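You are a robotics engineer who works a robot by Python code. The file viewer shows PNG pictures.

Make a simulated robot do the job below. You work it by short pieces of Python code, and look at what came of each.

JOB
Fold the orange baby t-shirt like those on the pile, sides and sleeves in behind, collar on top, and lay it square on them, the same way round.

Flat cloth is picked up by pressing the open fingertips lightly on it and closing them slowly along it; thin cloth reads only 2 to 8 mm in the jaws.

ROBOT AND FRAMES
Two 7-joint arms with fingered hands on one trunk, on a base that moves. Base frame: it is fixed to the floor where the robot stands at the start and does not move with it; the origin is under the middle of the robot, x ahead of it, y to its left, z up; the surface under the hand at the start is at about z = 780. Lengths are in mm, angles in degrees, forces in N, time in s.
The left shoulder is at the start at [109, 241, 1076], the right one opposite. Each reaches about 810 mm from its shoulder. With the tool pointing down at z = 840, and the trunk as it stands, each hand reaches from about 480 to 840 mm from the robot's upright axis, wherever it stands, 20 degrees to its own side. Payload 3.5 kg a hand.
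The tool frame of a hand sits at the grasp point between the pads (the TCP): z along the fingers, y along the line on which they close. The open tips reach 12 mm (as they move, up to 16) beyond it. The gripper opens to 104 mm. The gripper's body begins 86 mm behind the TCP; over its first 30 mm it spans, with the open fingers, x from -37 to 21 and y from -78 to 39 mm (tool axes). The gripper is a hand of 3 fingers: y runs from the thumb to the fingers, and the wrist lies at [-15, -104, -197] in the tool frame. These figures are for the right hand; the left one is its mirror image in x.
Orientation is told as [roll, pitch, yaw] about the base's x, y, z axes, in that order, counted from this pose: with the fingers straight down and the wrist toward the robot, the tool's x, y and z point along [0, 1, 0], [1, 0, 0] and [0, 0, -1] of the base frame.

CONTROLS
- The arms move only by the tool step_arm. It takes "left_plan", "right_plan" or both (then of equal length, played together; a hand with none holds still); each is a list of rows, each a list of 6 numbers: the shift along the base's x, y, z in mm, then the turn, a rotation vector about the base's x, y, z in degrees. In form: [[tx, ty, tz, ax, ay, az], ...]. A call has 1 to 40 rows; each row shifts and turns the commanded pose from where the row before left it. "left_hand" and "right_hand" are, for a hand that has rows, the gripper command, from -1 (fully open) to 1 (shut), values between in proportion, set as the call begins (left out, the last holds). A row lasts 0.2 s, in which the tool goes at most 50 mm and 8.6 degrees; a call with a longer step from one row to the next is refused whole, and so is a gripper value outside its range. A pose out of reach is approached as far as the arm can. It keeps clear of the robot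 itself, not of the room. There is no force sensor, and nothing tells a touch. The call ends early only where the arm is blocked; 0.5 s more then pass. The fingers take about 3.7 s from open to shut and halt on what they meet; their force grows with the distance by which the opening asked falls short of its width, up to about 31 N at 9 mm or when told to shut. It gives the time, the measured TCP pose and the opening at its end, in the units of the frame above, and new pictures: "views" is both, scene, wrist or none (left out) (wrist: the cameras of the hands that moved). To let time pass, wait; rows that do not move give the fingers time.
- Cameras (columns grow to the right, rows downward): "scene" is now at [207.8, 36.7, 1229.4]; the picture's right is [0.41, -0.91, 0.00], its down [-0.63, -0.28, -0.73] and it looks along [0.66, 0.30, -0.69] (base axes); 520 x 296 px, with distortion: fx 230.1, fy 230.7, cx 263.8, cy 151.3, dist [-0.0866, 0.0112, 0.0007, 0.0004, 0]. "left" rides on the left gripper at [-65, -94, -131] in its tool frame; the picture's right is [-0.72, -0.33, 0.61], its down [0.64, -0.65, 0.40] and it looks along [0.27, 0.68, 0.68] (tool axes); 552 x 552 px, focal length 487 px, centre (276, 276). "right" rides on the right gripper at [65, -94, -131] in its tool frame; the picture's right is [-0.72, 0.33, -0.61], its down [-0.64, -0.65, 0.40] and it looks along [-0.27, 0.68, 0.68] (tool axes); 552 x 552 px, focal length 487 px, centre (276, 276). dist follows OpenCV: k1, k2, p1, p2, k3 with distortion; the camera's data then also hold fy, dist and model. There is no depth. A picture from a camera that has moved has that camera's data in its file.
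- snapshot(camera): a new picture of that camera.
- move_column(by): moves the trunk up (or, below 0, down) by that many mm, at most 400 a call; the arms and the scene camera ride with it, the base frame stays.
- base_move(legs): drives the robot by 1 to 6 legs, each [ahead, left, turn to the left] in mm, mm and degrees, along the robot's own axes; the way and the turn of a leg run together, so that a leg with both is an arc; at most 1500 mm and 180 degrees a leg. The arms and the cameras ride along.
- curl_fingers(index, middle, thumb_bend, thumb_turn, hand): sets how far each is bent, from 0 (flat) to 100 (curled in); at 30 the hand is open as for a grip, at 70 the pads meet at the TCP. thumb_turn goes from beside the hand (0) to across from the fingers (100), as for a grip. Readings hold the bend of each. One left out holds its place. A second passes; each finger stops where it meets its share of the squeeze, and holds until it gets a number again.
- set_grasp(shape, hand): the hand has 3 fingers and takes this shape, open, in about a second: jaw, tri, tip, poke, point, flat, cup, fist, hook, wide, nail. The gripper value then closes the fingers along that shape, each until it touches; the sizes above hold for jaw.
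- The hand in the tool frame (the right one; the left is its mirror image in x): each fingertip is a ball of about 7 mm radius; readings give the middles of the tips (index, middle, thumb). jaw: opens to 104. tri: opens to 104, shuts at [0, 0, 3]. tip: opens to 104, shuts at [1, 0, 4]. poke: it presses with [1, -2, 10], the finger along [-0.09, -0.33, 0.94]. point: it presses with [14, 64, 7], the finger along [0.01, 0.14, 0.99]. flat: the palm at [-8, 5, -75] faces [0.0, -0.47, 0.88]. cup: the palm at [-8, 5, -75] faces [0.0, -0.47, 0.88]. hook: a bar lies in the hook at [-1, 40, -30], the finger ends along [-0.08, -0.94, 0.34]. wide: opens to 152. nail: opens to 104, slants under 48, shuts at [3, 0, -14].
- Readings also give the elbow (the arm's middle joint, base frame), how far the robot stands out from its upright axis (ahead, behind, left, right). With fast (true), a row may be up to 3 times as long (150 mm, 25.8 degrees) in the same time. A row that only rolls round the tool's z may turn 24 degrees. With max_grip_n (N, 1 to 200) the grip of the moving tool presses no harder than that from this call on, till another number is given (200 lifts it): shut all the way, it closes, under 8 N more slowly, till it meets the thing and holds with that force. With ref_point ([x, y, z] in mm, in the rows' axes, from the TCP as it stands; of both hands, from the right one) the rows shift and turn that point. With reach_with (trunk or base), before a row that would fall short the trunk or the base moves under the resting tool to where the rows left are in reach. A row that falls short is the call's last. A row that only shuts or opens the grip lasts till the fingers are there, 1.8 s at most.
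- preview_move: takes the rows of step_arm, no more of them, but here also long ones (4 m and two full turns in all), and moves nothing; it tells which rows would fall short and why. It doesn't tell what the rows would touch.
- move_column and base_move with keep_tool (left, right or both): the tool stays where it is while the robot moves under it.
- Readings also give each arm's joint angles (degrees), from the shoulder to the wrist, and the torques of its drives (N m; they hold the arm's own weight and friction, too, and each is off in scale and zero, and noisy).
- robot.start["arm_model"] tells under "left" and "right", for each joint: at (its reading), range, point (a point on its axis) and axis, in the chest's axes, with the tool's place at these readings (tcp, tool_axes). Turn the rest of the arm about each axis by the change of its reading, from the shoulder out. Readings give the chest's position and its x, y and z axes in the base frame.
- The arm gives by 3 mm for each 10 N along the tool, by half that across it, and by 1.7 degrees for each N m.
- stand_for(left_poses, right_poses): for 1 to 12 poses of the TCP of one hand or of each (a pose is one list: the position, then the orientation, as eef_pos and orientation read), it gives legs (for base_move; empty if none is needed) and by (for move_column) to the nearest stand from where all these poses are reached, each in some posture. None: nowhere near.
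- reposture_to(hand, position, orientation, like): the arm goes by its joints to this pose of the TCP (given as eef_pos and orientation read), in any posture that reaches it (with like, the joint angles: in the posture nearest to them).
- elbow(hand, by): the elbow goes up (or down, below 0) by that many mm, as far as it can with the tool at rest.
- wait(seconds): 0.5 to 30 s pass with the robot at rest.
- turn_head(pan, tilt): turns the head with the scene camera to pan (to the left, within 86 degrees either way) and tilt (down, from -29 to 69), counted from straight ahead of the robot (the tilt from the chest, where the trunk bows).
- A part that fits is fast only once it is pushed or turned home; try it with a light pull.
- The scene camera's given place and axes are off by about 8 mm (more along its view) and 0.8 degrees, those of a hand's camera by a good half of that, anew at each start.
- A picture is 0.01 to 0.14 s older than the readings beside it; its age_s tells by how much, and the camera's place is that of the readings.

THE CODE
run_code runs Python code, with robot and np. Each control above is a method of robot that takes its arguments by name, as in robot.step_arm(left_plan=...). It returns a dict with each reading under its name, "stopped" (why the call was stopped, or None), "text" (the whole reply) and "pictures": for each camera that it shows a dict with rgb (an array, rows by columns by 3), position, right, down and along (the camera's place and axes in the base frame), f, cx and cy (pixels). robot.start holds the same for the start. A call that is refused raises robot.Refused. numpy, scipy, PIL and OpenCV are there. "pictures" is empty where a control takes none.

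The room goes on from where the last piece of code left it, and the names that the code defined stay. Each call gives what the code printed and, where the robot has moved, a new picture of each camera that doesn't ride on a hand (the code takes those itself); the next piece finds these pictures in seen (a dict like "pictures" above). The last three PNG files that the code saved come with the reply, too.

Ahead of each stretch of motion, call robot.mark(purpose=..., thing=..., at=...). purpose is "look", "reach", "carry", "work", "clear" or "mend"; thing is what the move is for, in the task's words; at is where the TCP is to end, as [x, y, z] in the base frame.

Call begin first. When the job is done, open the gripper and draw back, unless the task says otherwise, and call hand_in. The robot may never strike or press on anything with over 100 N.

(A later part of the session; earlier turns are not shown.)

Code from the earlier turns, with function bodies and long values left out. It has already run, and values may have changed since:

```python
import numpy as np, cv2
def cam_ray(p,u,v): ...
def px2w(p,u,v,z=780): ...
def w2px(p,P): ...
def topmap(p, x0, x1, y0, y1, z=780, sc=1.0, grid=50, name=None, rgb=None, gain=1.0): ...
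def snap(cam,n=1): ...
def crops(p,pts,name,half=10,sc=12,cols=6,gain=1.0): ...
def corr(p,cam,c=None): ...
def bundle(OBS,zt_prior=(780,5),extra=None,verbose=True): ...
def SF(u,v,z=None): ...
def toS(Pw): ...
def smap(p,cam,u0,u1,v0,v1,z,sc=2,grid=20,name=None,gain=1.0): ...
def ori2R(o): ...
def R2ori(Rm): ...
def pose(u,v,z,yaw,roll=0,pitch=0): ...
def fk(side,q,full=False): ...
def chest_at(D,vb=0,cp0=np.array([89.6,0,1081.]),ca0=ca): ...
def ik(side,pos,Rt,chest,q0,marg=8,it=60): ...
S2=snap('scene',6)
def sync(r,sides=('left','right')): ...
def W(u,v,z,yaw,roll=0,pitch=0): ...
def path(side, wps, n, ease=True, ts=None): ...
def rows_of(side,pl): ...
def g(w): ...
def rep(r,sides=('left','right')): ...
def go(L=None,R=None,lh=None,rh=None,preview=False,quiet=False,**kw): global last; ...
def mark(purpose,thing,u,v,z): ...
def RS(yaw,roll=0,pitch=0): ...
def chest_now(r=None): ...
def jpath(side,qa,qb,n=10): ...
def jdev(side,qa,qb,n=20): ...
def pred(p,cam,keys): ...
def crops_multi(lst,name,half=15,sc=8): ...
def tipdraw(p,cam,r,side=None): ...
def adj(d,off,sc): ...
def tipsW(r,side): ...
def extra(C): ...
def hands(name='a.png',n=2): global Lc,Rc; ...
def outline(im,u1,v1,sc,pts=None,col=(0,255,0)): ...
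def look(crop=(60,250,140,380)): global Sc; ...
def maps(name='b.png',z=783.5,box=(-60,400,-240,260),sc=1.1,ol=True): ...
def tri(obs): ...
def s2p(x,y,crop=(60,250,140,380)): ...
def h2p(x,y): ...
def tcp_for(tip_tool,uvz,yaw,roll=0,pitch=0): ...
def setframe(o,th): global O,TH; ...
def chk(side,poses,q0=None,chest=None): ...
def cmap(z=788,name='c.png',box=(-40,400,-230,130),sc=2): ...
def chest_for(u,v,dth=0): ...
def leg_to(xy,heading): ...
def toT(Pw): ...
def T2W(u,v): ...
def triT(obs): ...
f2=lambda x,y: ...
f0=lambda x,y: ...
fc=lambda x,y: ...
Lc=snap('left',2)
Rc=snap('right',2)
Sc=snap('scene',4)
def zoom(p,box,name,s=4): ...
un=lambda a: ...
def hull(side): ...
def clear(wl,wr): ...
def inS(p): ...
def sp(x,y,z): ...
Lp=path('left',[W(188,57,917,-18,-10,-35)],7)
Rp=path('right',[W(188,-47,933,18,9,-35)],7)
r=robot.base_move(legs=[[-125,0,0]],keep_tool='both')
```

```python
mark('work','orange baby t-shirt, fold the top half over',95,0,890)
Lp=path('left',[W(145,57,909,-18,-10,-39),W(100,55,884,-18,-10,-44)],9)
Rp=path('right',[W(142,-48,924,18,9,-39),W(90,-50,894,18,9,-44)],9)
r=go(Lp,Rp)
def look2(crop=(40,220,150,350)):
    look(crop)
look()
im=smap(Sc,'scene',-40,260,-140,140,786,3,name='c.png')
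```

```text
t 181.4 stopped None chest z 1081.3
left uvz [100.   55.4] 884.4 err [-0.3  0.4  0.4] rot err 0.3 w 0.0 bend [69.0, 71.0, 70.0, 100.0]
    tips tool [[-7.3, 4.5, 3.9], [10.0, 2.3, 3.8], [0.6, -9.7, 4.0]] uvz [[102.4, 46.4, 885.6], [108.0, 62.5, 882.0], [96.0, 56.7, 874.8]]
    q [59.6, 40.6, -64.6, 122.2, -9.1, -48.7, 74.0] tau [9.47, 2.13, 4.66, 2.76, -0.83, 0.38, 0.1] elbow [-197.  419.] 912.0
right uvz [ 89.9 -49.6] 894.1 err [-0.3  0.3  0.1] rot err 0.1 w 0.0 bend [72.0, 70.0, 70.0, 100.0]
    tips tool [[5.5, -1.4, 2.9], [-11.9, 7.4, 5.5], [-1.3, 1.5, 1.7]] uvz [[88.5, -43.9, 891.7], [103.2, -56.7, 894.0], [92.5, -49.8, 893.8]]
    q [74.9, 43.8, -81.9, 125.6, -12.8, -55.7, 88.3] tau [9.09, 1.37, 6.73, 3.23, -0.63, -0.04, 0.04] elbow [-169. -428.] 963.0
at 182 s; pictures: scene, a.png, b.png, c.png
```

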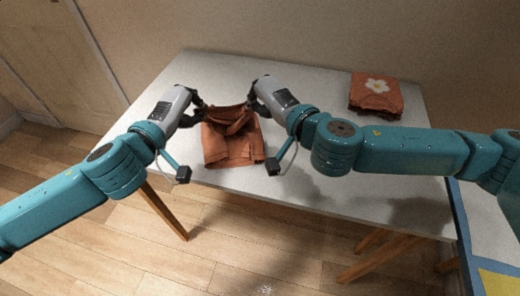

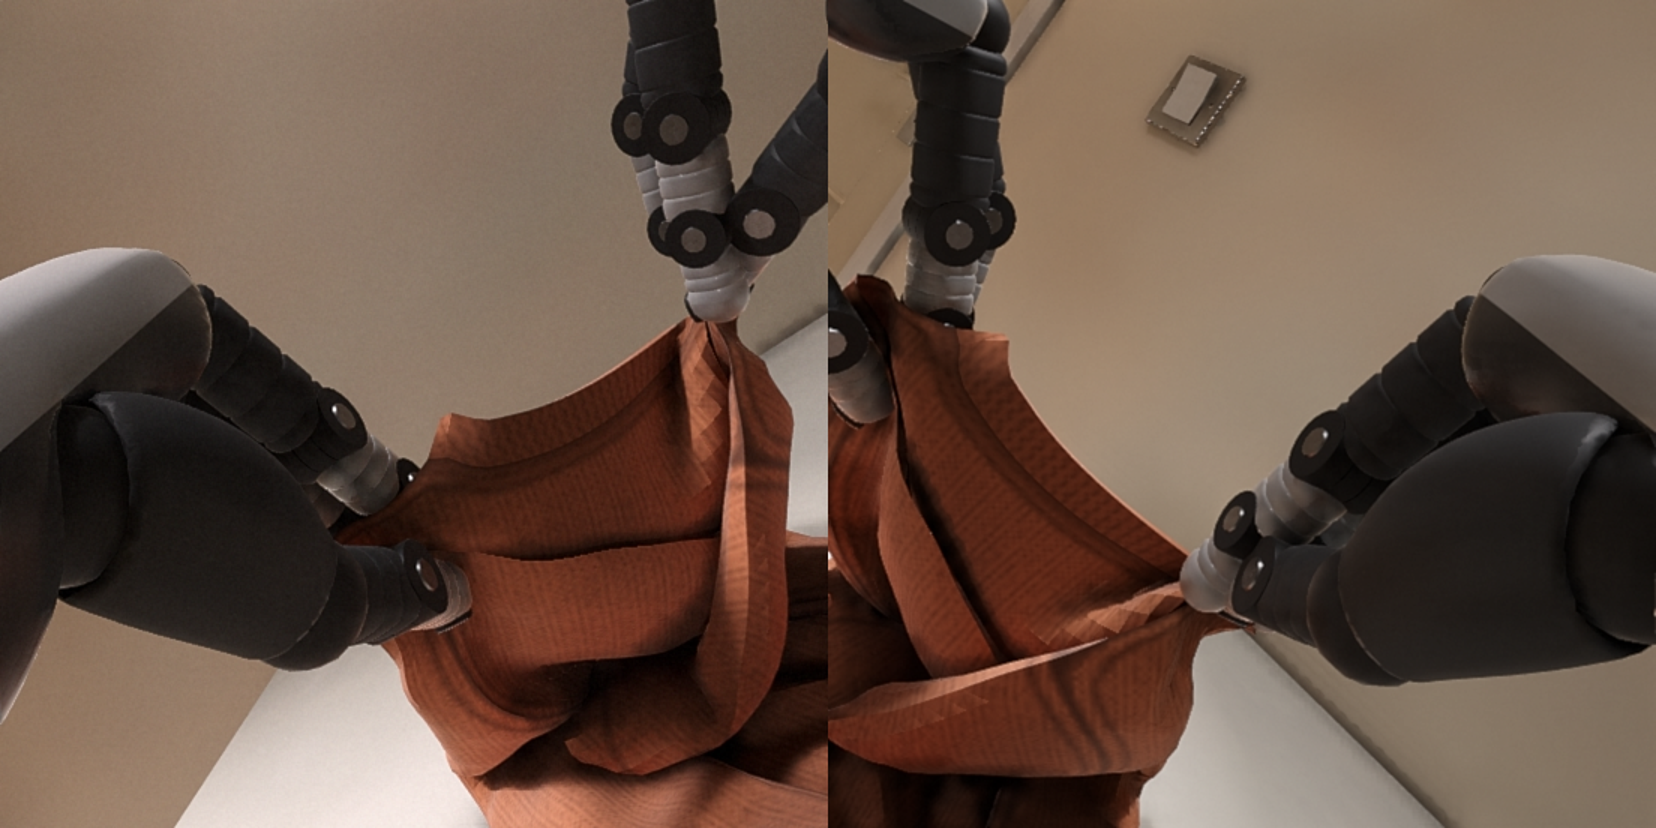

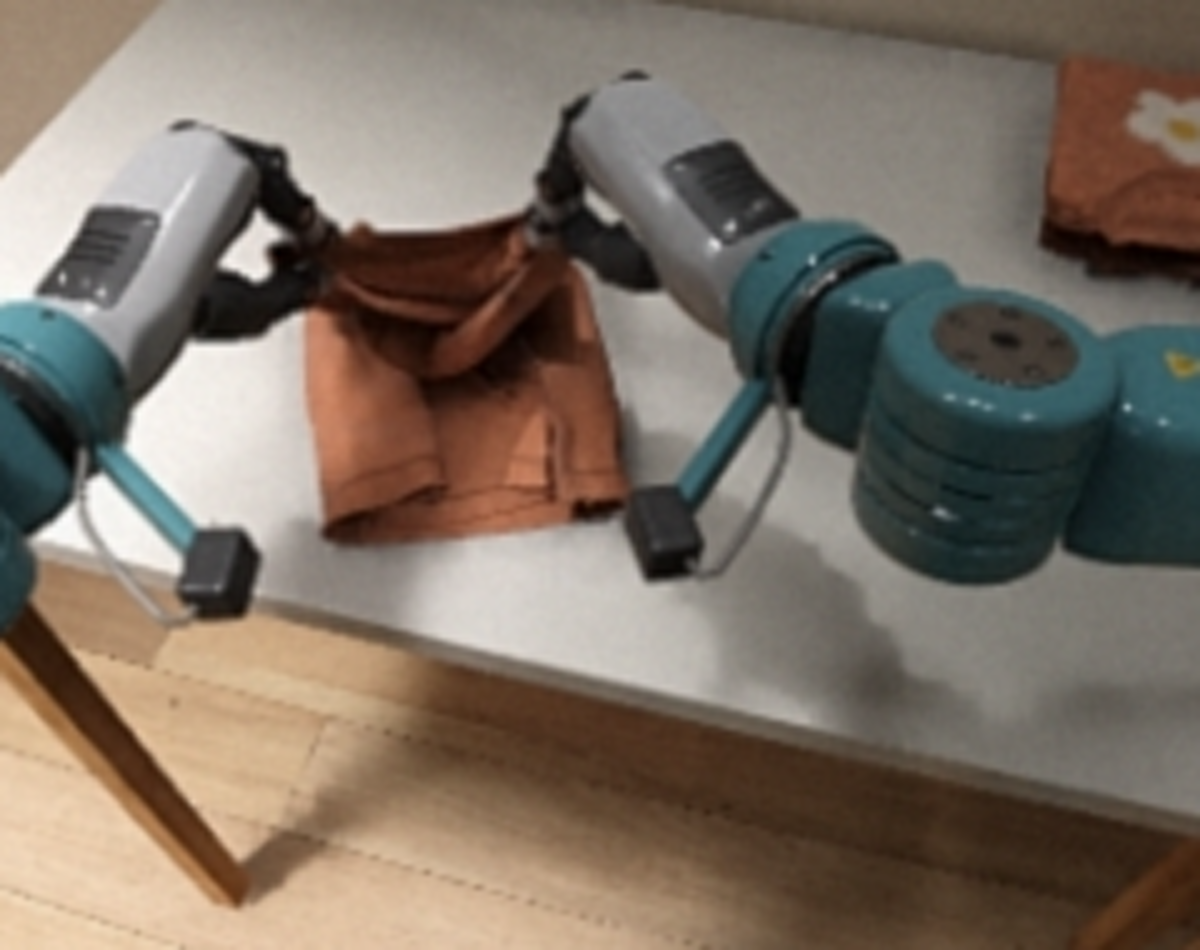

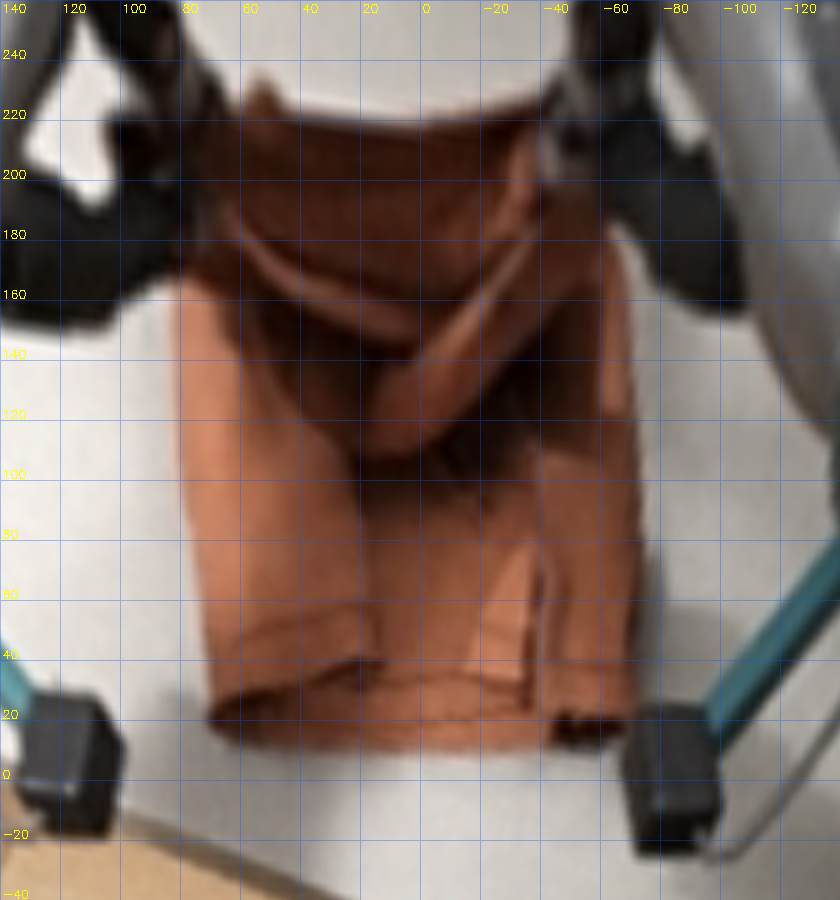

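```python
mark('work','orange baby t-shirt, fold the top half over',36,0,840)
Lp=path('left',[W(68,54,866,-18,-10,-48),W(42,53,842,-18,-10,-52)],8)
Rp=path('right',[W(56,-52,871,18,9,-48),W(30,-54,842,18,9,-52)],8)
r=go(Lp,Rp)
look()
im=smap(Sc,'scene',-40,260,-140,140,800,3,name='c.png')
```

```text
t 183.9 stopped None chest z 1080.5
left uvz [41.9 53.1] 841.9 err [-0.1  0.  -0.1] rot err 0.3 w 0.0 bend [69.0, 71.0, 70.0, 100.0]
    tips tool [[-6.8, 4.3, 4.5], [10.0, 2.3, 3.8], [0.6, -9.7, 4.0]] uvz [[44.6, 44.4, 843.3], [50.2, 60.1, 840.3], [39.2, 53.9, 831.8]]
    q [40.5, 41.2, -63.3, 126.5, -39.2, -44.8, 84.2] tau [7.37, 2.83, 3.85, 4.48, -0.83, 0.17, 0.14] elbow [-262.  421.] 862.0
right uvz [ 29.9 -53.8] 841.8 err [-0.2  0.1 -0.2] rot err 0.3 w 0.0 bend [72.0, 70.0, 70.0, 100.0]
    tips tool [[5.5, -1.4, 2.9], [-11.9, 7.4, 5.5], [-1.3, 1.5, 1.7]] uvz [[28.8, -47.9, 839.4], [43.0, -61.0, 843.2], [32.5, -54.0, 841.8]]
    q [58.2, 45.9, -85.7, 129.1, -43.8, -58.1, 97.8] tau [8.47, 1.66, 5.15, 4.49, -0.63, -0.13, 0.03] elbow [-215. -436.] 911.0
at 184 s; pictures: scene, a.png, b.png, c.png
```

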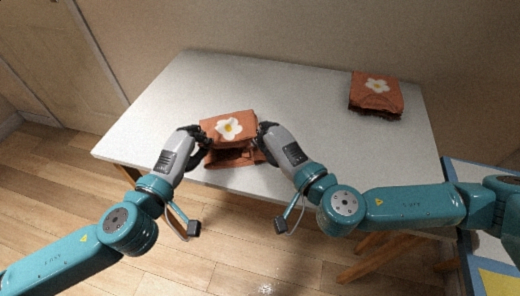

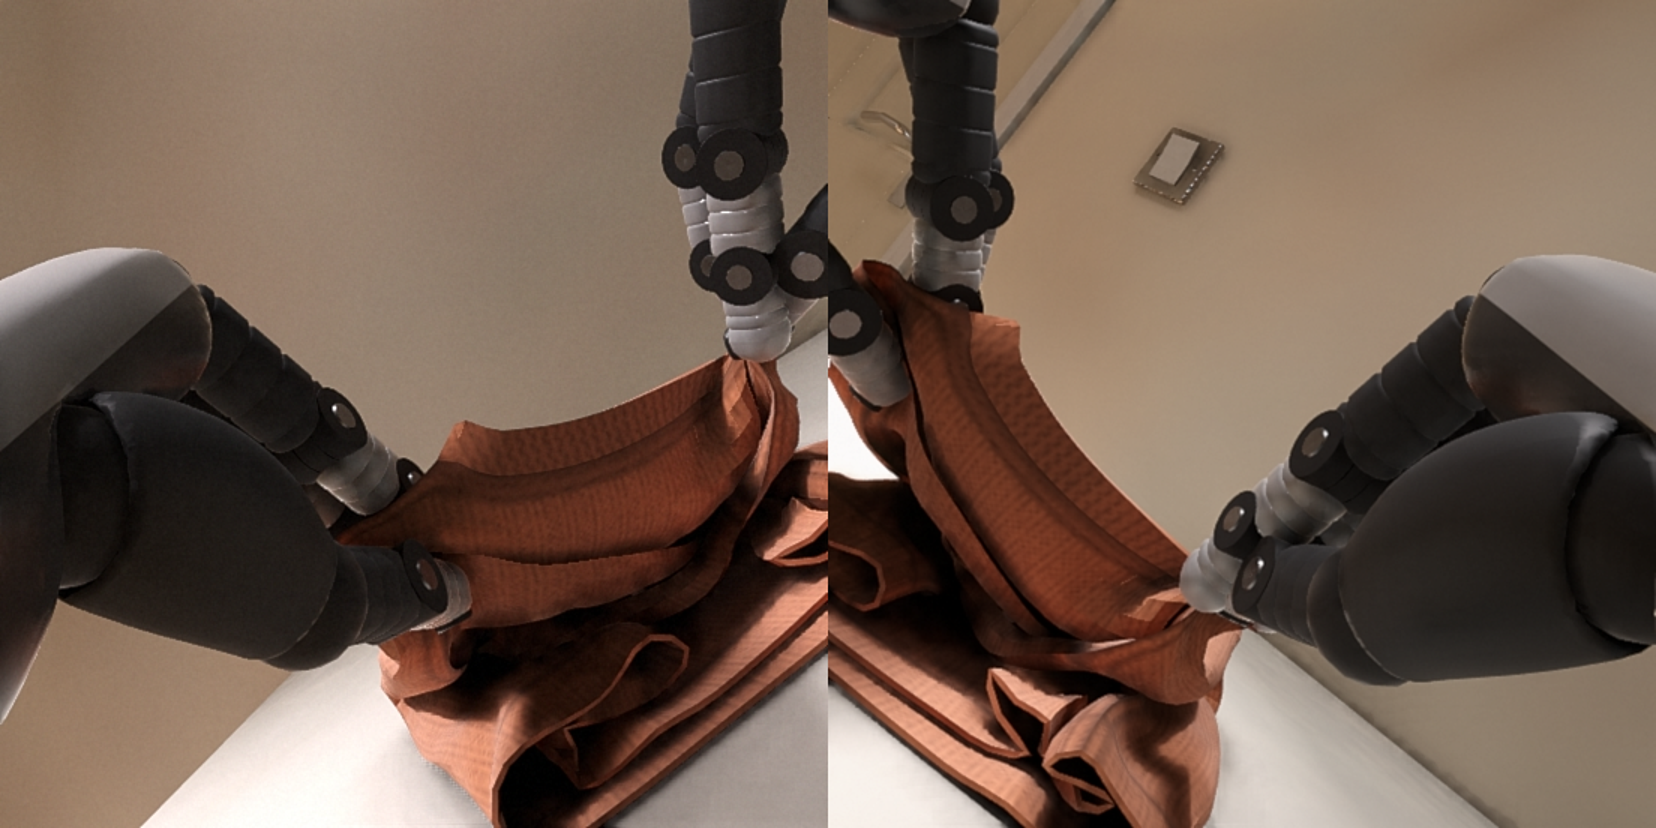

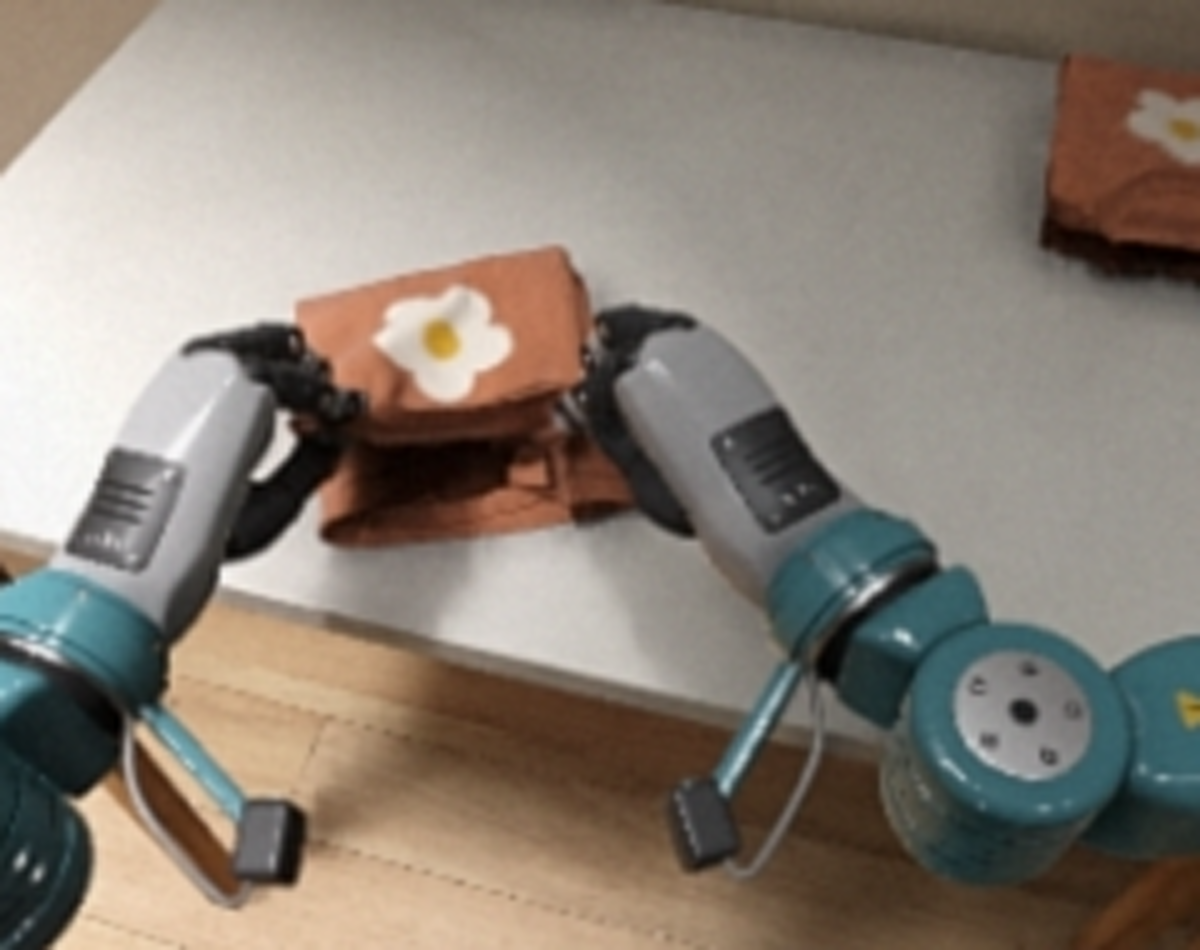

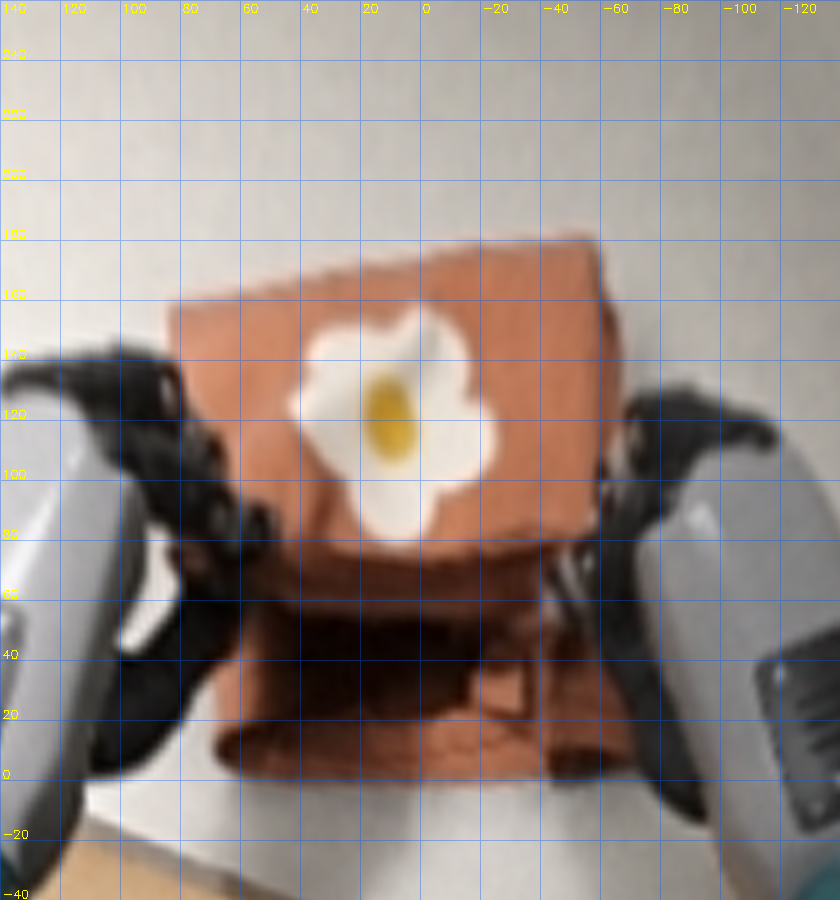

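```python
print('left collar tip',tri([(Lc,'left',h2p(462,422)),(Rc,'right',h2p(1019,322))]))
print('left collar base',tri([(Lc,'left',h2p(440,462)),(Rc,'right',h2p(972,312))]))
print('left corner',tri([(Lc,'left',h2p(335,540)),(Rc,'right',h2p(865,262))]))
print('pleat corner',tri([(Lc,'left',h2p(800,498)),(Rc,'right',h2p(1085,697))]))
print('pleat corner',tri([(Lc,'left',h2p(755,553)),(Rc,'right',h2p(990,670))]))
print('left flap end',tri([(Lc,'left',h2p(686,652)),(Rc,'right',h2p(882,578))]))
def hp(p,cam,x,y,z):
    P=px2w(corr(p,cam),*h2p(x,y),z); return np.round(toS(P)[:2],1)
for x,y in [(600,812),(700,735),(820,640)]: print('hem bottom L cam',hp(Lc,'left',x,y,782))
for x,y in [(835,685),(920,765),(985,822)]: print('hem bottom R cam',hp(Rc,'right',x,y,782))
print('L edge',hp(Lc,'left',430,765,785),hp(Lc,'left',492,825,785),'R edge',hp(Rc,'right',1220,760,790),hp(Rc,'right',1215,815,790))
zoom(Sc,(180,95,280,175),'c.png',10)
zoom(S2,(0,0,520,296),'d.png',2) if 'S2' in globals() else None
```

```text
left collar tip (array([ 31.5,  26.7, 863. ]), [1.3, 1.3])
left collar base (array([ 29. ,  36.9, 858.2]), [1.5, 1.5])
left corner (array([ 26.7,  66.4, 855.2]), [0.3, 0.3])
pleat corner (array([ 42.7, -38.4, 798. ]), [1.2, 1.2])
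pleat corner (array([ 36.7, -16.9, 793.9]), [0.9, 0.9])
left flap end (array([ 27.8,  15.1, 793.8]), [3.5, 3.5])
hem bottom L cam [13.1 52.4]
hem bottom L cam [11.7 27.2]
hem bottom L cam [10.7 -5.1]
hem bottom R cam [10.1  1.3]
hem bottom R cam [  7.2 -23.3]
hem bottom R cam [  6.3 -40.2]
L edge [91.  80.1] [32.1 72. ] R edge [100.5 -77.6] [ 60.2 -80.9]
at 184 s; pictures: c.png, d.png
```

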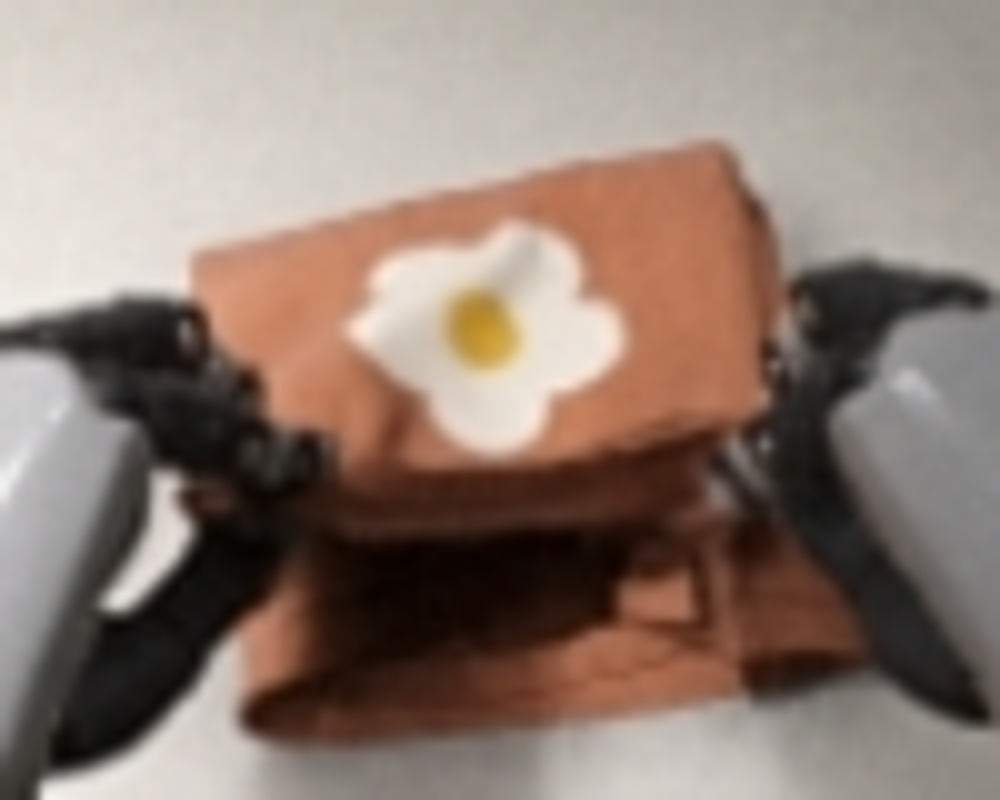

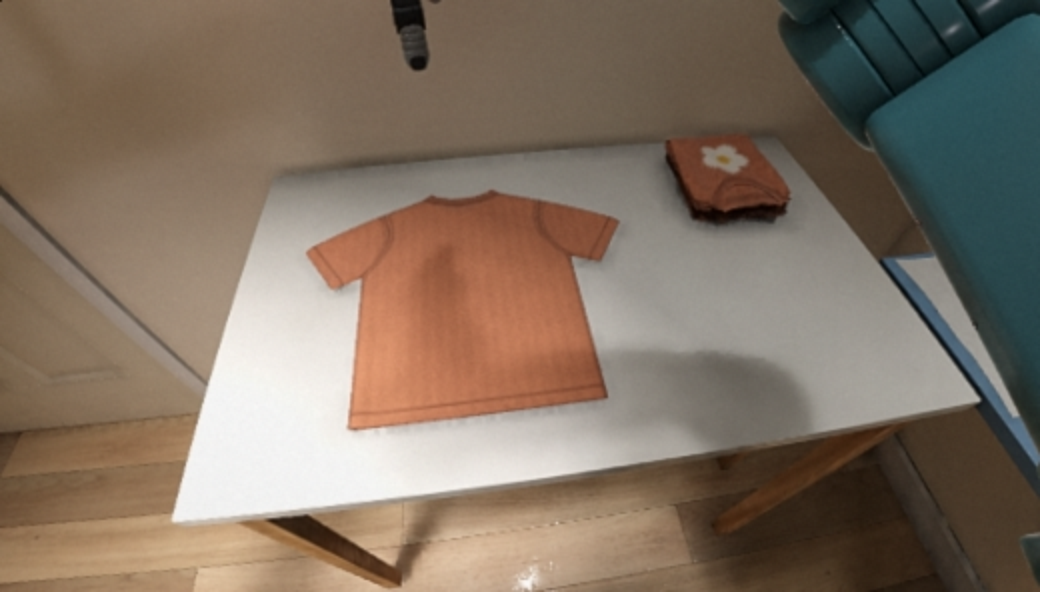

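```python
mark('work','orange baby t-shirt, fold the top half over',24,-4,828)
wl=W(34,51,827,-18,-10,-59); wr=W(13,-59,828,18,9,-59)
ch=chest_for(-487,0,0)
chk('left',[(34,51,827,-18,-10,-59),(-12,66,836,-18,-10,-57)],chest=ch); chk('right',[(13,-59,828,18,9,-59),(-25,-72,838,18,9,-57)],chest=ch)
Lp=path('left',[wl],5); Rp=path('right',[wr],5)
r=go(Lp,Rp)
look()
im=smap(Sc,'scene',-40,260,-140,140,805,3,name='c.png')
```

```text
left (34, 51, 827, -18, -10, -59) err 0.0 [ 34.  40. -63. 122. -62. -41.  99.] elbow [-284.  415.] 847.0
left (-12, 66, 836, -18, -10, -57) err 0.0 [ 29.  46. -64. 132. -60. -45.  95.] elbow [-307.  440.] 859.0
right (13, -59, 828, 18, 9, -59) err 0.0 [ 53.  46. -89. 126. -62. -59. 108.] elbow [-235. -438.] 896.0
right (-25, -72, 838, 18, 9, -57) err 0.0 [ 51.  51. -90. 134. -62. -62. 103.] elbow [-253. -456.] 904.0
t 185.4 stopped None chest z 1080.5
left uvz [34.  51.5] 826.5 err [-0.3  0.4 -0.5] rot err 0.2 w 0.0 bend [69.0, 71.0, 70.0, 100.0]
    tips tool [[-6.8, 4.3, 4.5], [10.0, 2.3, 3.8], [0.6, -9.7, 4.0]] uvz [[36.4, 42.8, 828.5], [42.4, 58.4, 825.6], [32.5, 51.8, 816.1]]
    q [31.4, 38.7, -59.9, 121.3, -61.4, -38.4, 96.8] tau [7.09, 2.07, 2.99, 4.77, -0.62, -0.09, 0.02] elbow [-293.  411.] 840.0
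right uvz [ 12.8 -58.8] 827.4 err [-0.3 -0.  -0.6] rot err 0.1 w 0.0 bend [72.0, 70.0, 70.0, 100.0]
    tips tool [[5.5, -1.4, 2.9], [-11.9, 7.4, 5.5], [-1.3, 1.5, 1.7]] uvz [[11.9, -52.9, 825.2], [25.7, -66.1, 830.0], [15.4, -59.1, 827.7]]
    q [51.1, 46.4, -86.7, 125.7, -62.5, -57.9, 107.0] tau [7.52, 1.1, 5.07, 5.15, -0.59, -0.2, 0.03] elbow [-239. -438.] 893.0
at 185 s; pictures: scene, a.png, b.png, c.png
```

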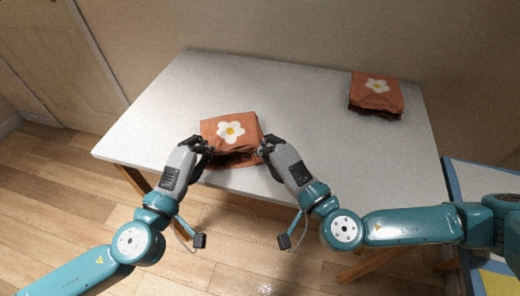

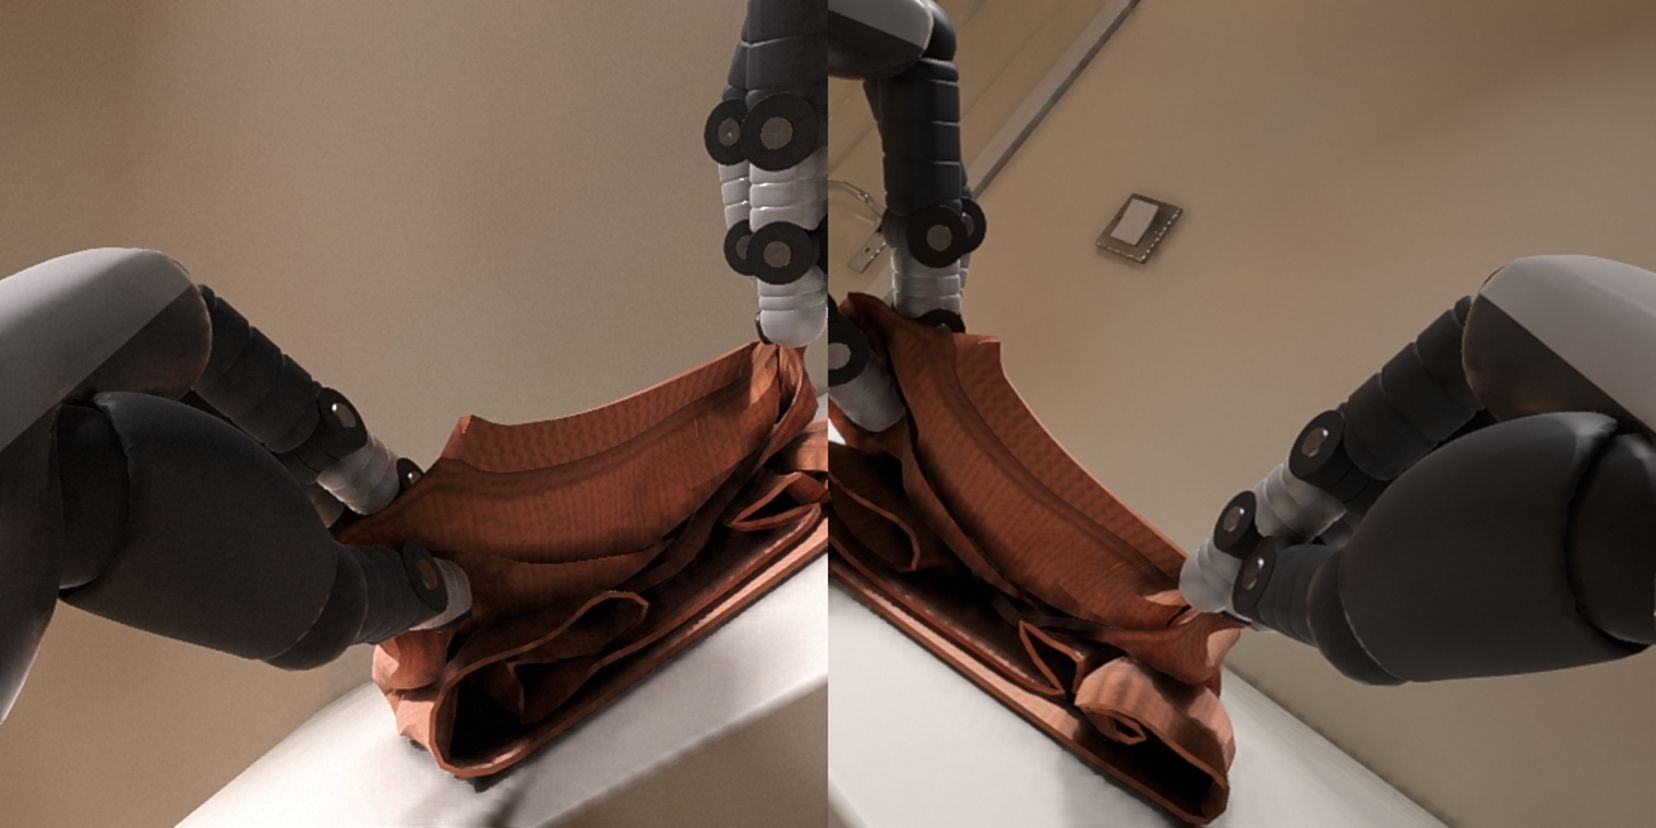

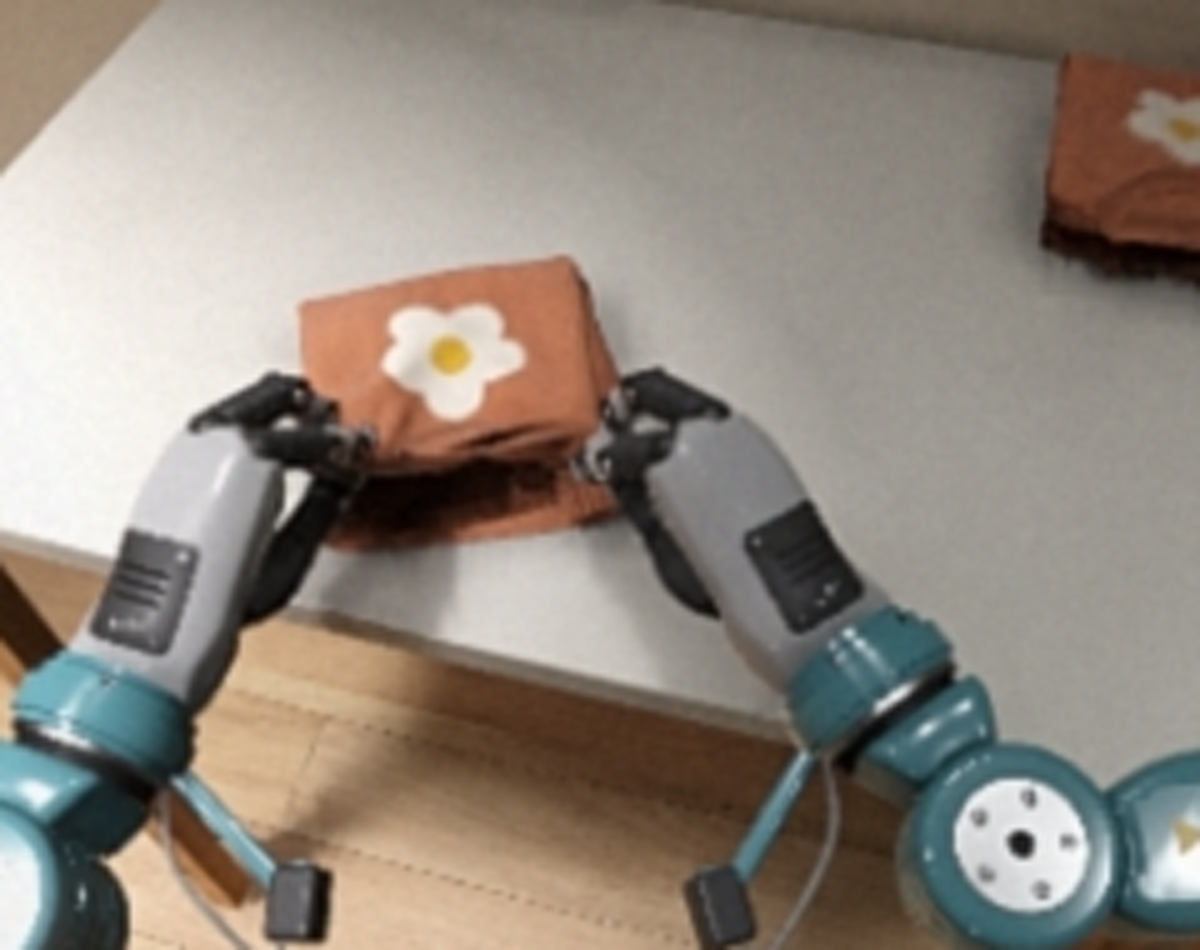

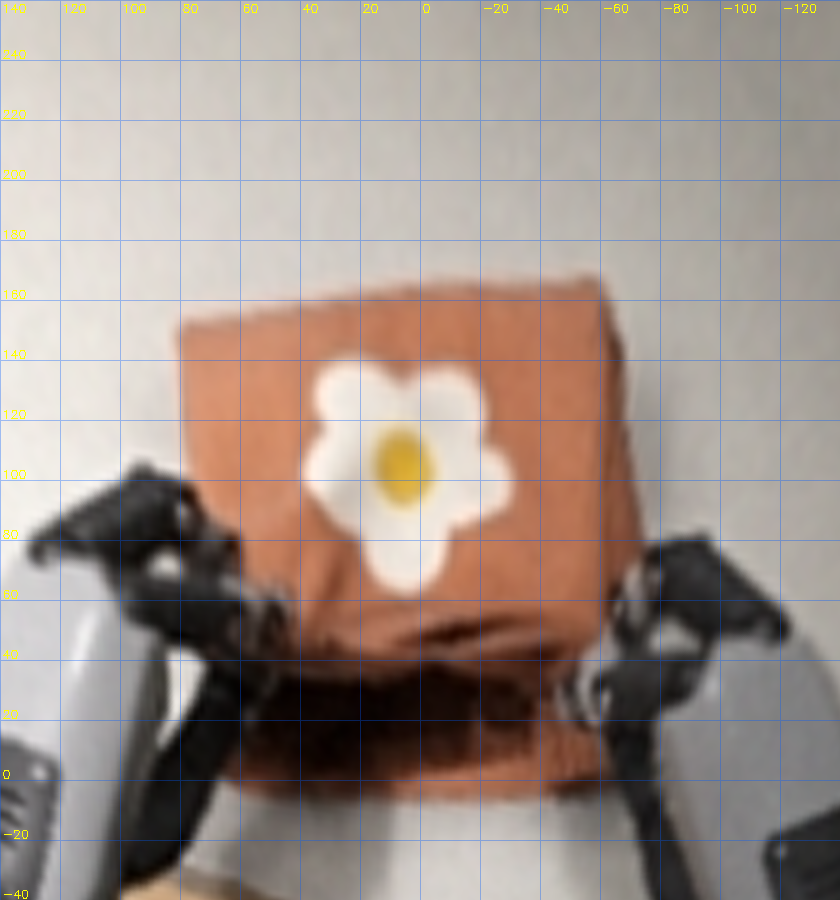

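```python
mark('clear','orange baby t-shirt',-25,0,842)
a=W(36,52,835,-18,-10,-60); b=W(15,-60,836,18,9,-60)
r=go(path('left',[a],6),path('right',[b],6),lh=g(28),rh=g(28),quiet=True)
Lp=path('left',[W(8,63,836,-18,-10,-60),W(-16,76,843,-18,-10,-56)],7)
Rp=path('right',[W(-10,-72,837,18,9,-60),W(-26,-84,845,18,9,-56)],7)
r=go(Lp,Rp)
look()
im=smap(Sc,'scene',-40,260,-140,140,805,3,name='c.png')
```

```text
t 188.7 stopped None chest z 1080.9
left uvz [-16.7  76.4] 842.3 err [-0.8 -0.  -0.7] rot err 0.2 w 29.3 bend [59.0, 59.0, 59.0, 100.0]
    tips tool [[-6.3, 21.1, 4.0], [11.0, 20.8, 4.0], [0.0, -21.6, 3.1]] uvz [[-5.3, 65.5, 858.2], [2.1, 81.0, 856.3], [-26.0, 78.9, 822.7]]
    q [26.9, 47.5, -60.6, 134.5, -56.4, -43.9, 91.4] tau [5.05, 3.05, 3.06, 4.5, -0.84, 0.13, 0.13] elbow [-319.  447.] 862.0
right uvz [-25.8 -83.8] 844.7 err [ 0.1  0.3 -0.3] rot err 0.2 w 27.0 bend [60.0, 59.0, 60.0, 100.0]
    tips tool [[5.7, 21.1, 3.8], [-11.0, 21.1, 3.5], [-0.7, -22.1, 2.8]] uvz [[-14.2, -73.5, 860.7], [-7.3, -88.7, 859.3], [-35.1, -87.0, 824.7]]
    q [49.9, 54.2, -88.4, 136.7, -60.2, -60.4, 103.4] tau [6.35, 2.1, 4.57, 5.12, -0.79, -0.18, 0.09] elbow [-260. -467.] 914.0
at 189 s; pictures: scene, a.png, b.png, c.png
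```

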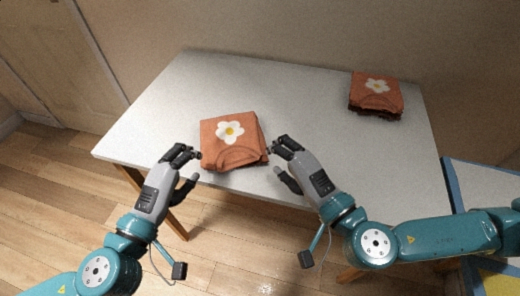

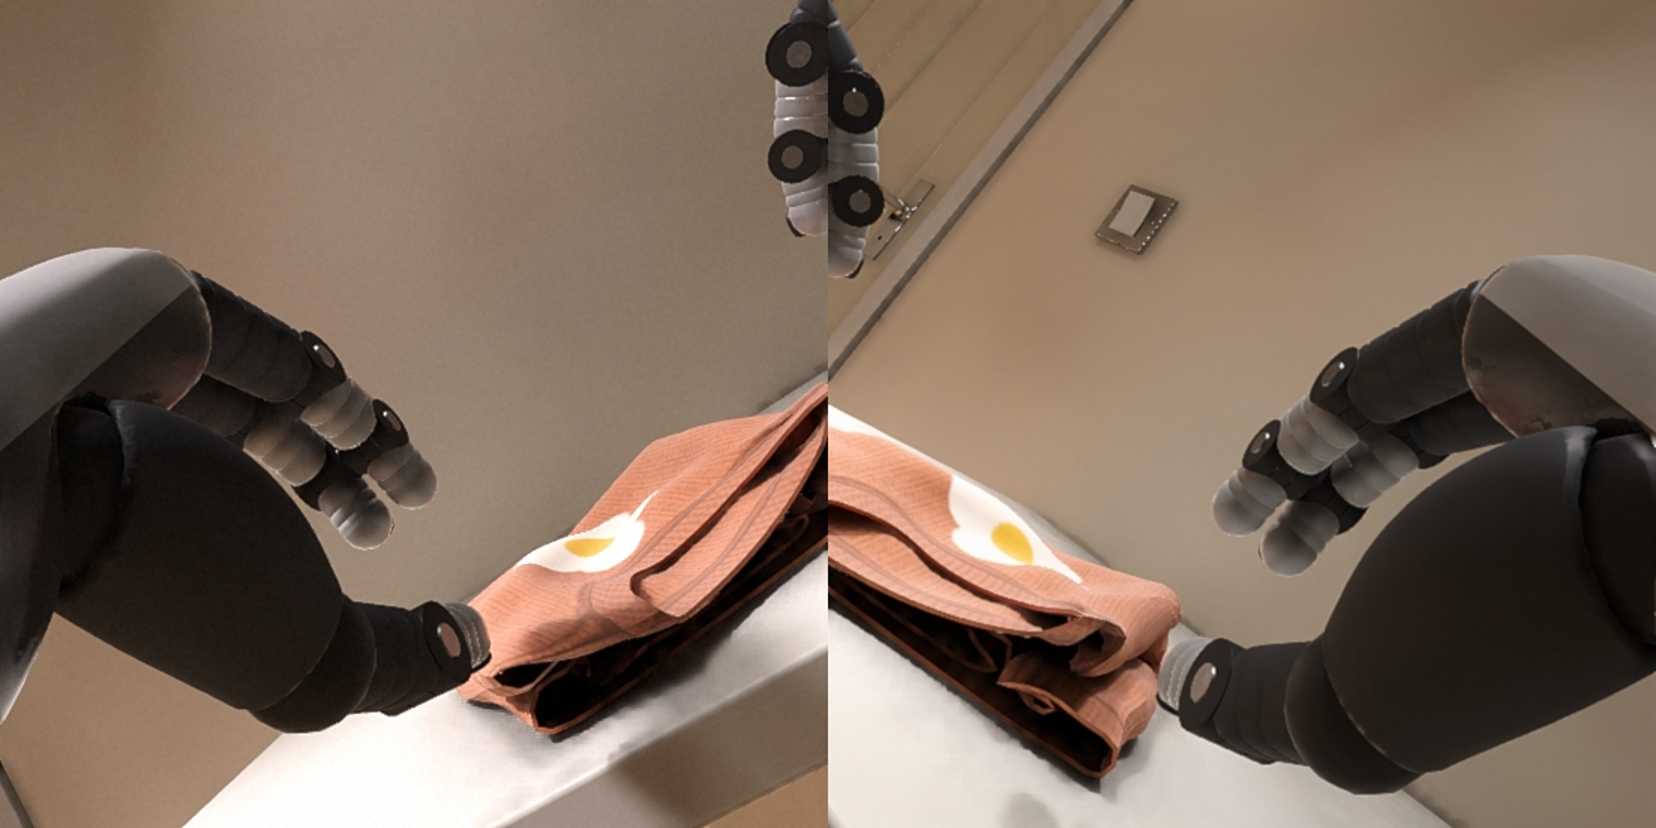

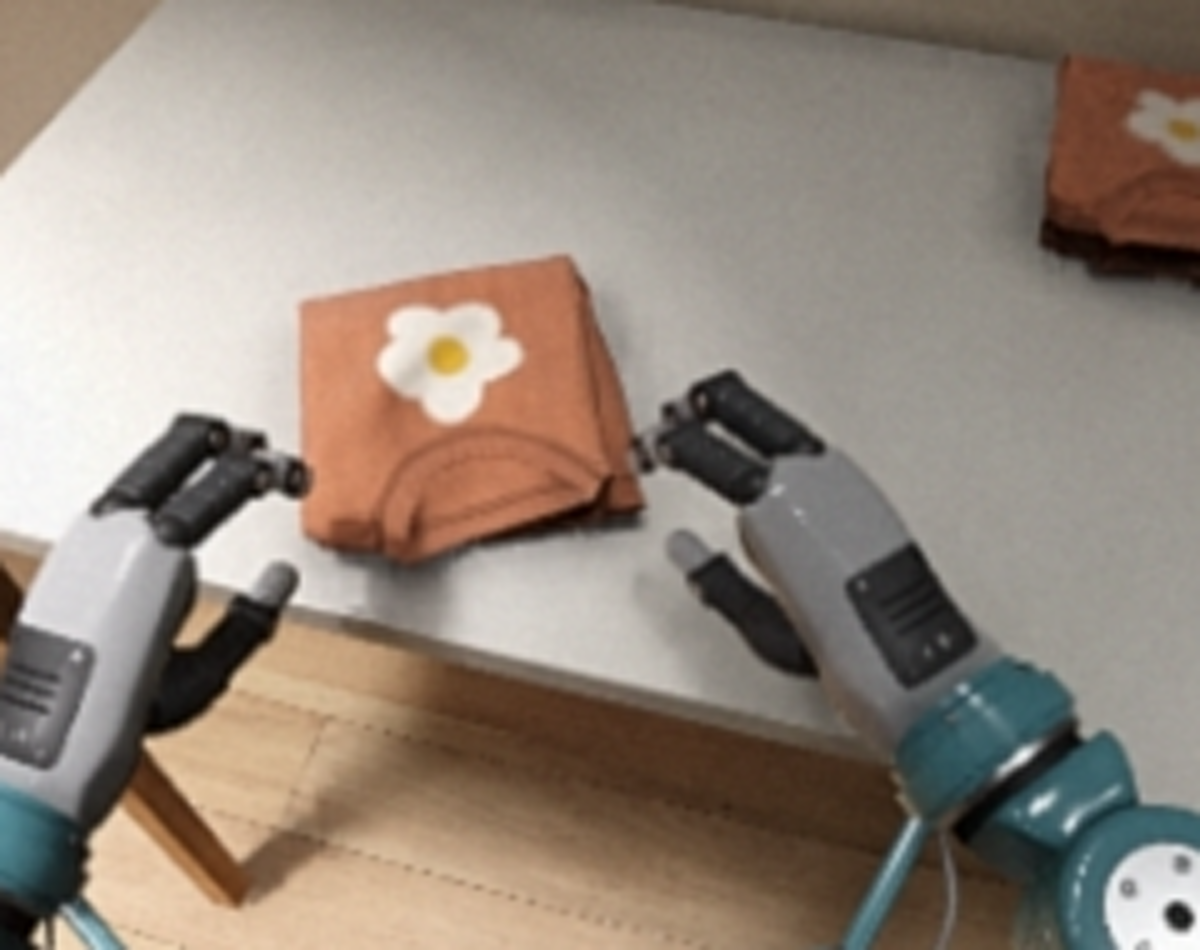

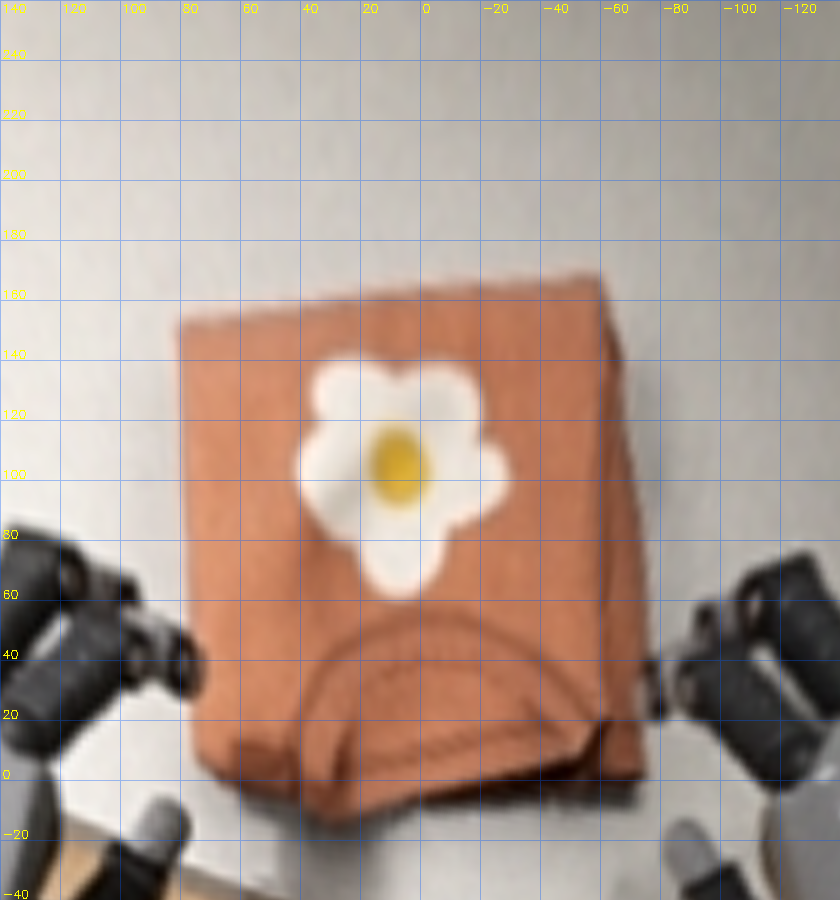

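```python
zoom(Rc,(0,280,270,540),'c.png',4)
zoom(Lc,(290,240,552,510),'d.png',4)
print('flower',tri([(Lc,'left',h2p(590,547)),(Rc,'right',h2p(1012,543)),(Sc,'scene',s2p(448,355))]))
print('L collar tip',tri([(Lc,'left',h2p(685,617)),(Sc,'scene',s2p(412,563))]))
print('R hem corner',tri([(Rc,'right',h2p(1117,750)),(Sc,'scene',s2p(643,508))]))
print('R fold corner',tri([(Rc,'right',h2p(1165,586)),(Sc,'scene',s2p(570,257))]))
print('R shoulder',tri([(Rc,'right',h2p(1100,617)),(Sc,'scene',s2p(610,475))]))
print('R collar',tri([(Rc,'right',h2p(1045,630)),(Sc,'scene',s2p(592,500))]))
print('R curl tip',hp(Rc,'right',1085,675,803))
```

```text
flower (array([103.1,   6.2, 806. ]), [1.3, 1.1, 0.4])
L collar tip (array([ -6.7,  27.8, 791.8]), [2.0, 2.0])
R hem corner (array([  9.8, -77.7, 792.2]), [1.8, 1.8])
R fold corner (array([142.6, -55.1, 825.1]), [3.7, 3.7])
R shoulder (array([  9.9, -58.5, 818.2]), [2.5, 2.5])
R collar (array([  4.2, -49.5, 808.6]), [2.8, 2.8])
R curl tip [ 10.4 -61.4]
at 189 s; pictures: c.png, d.png
```

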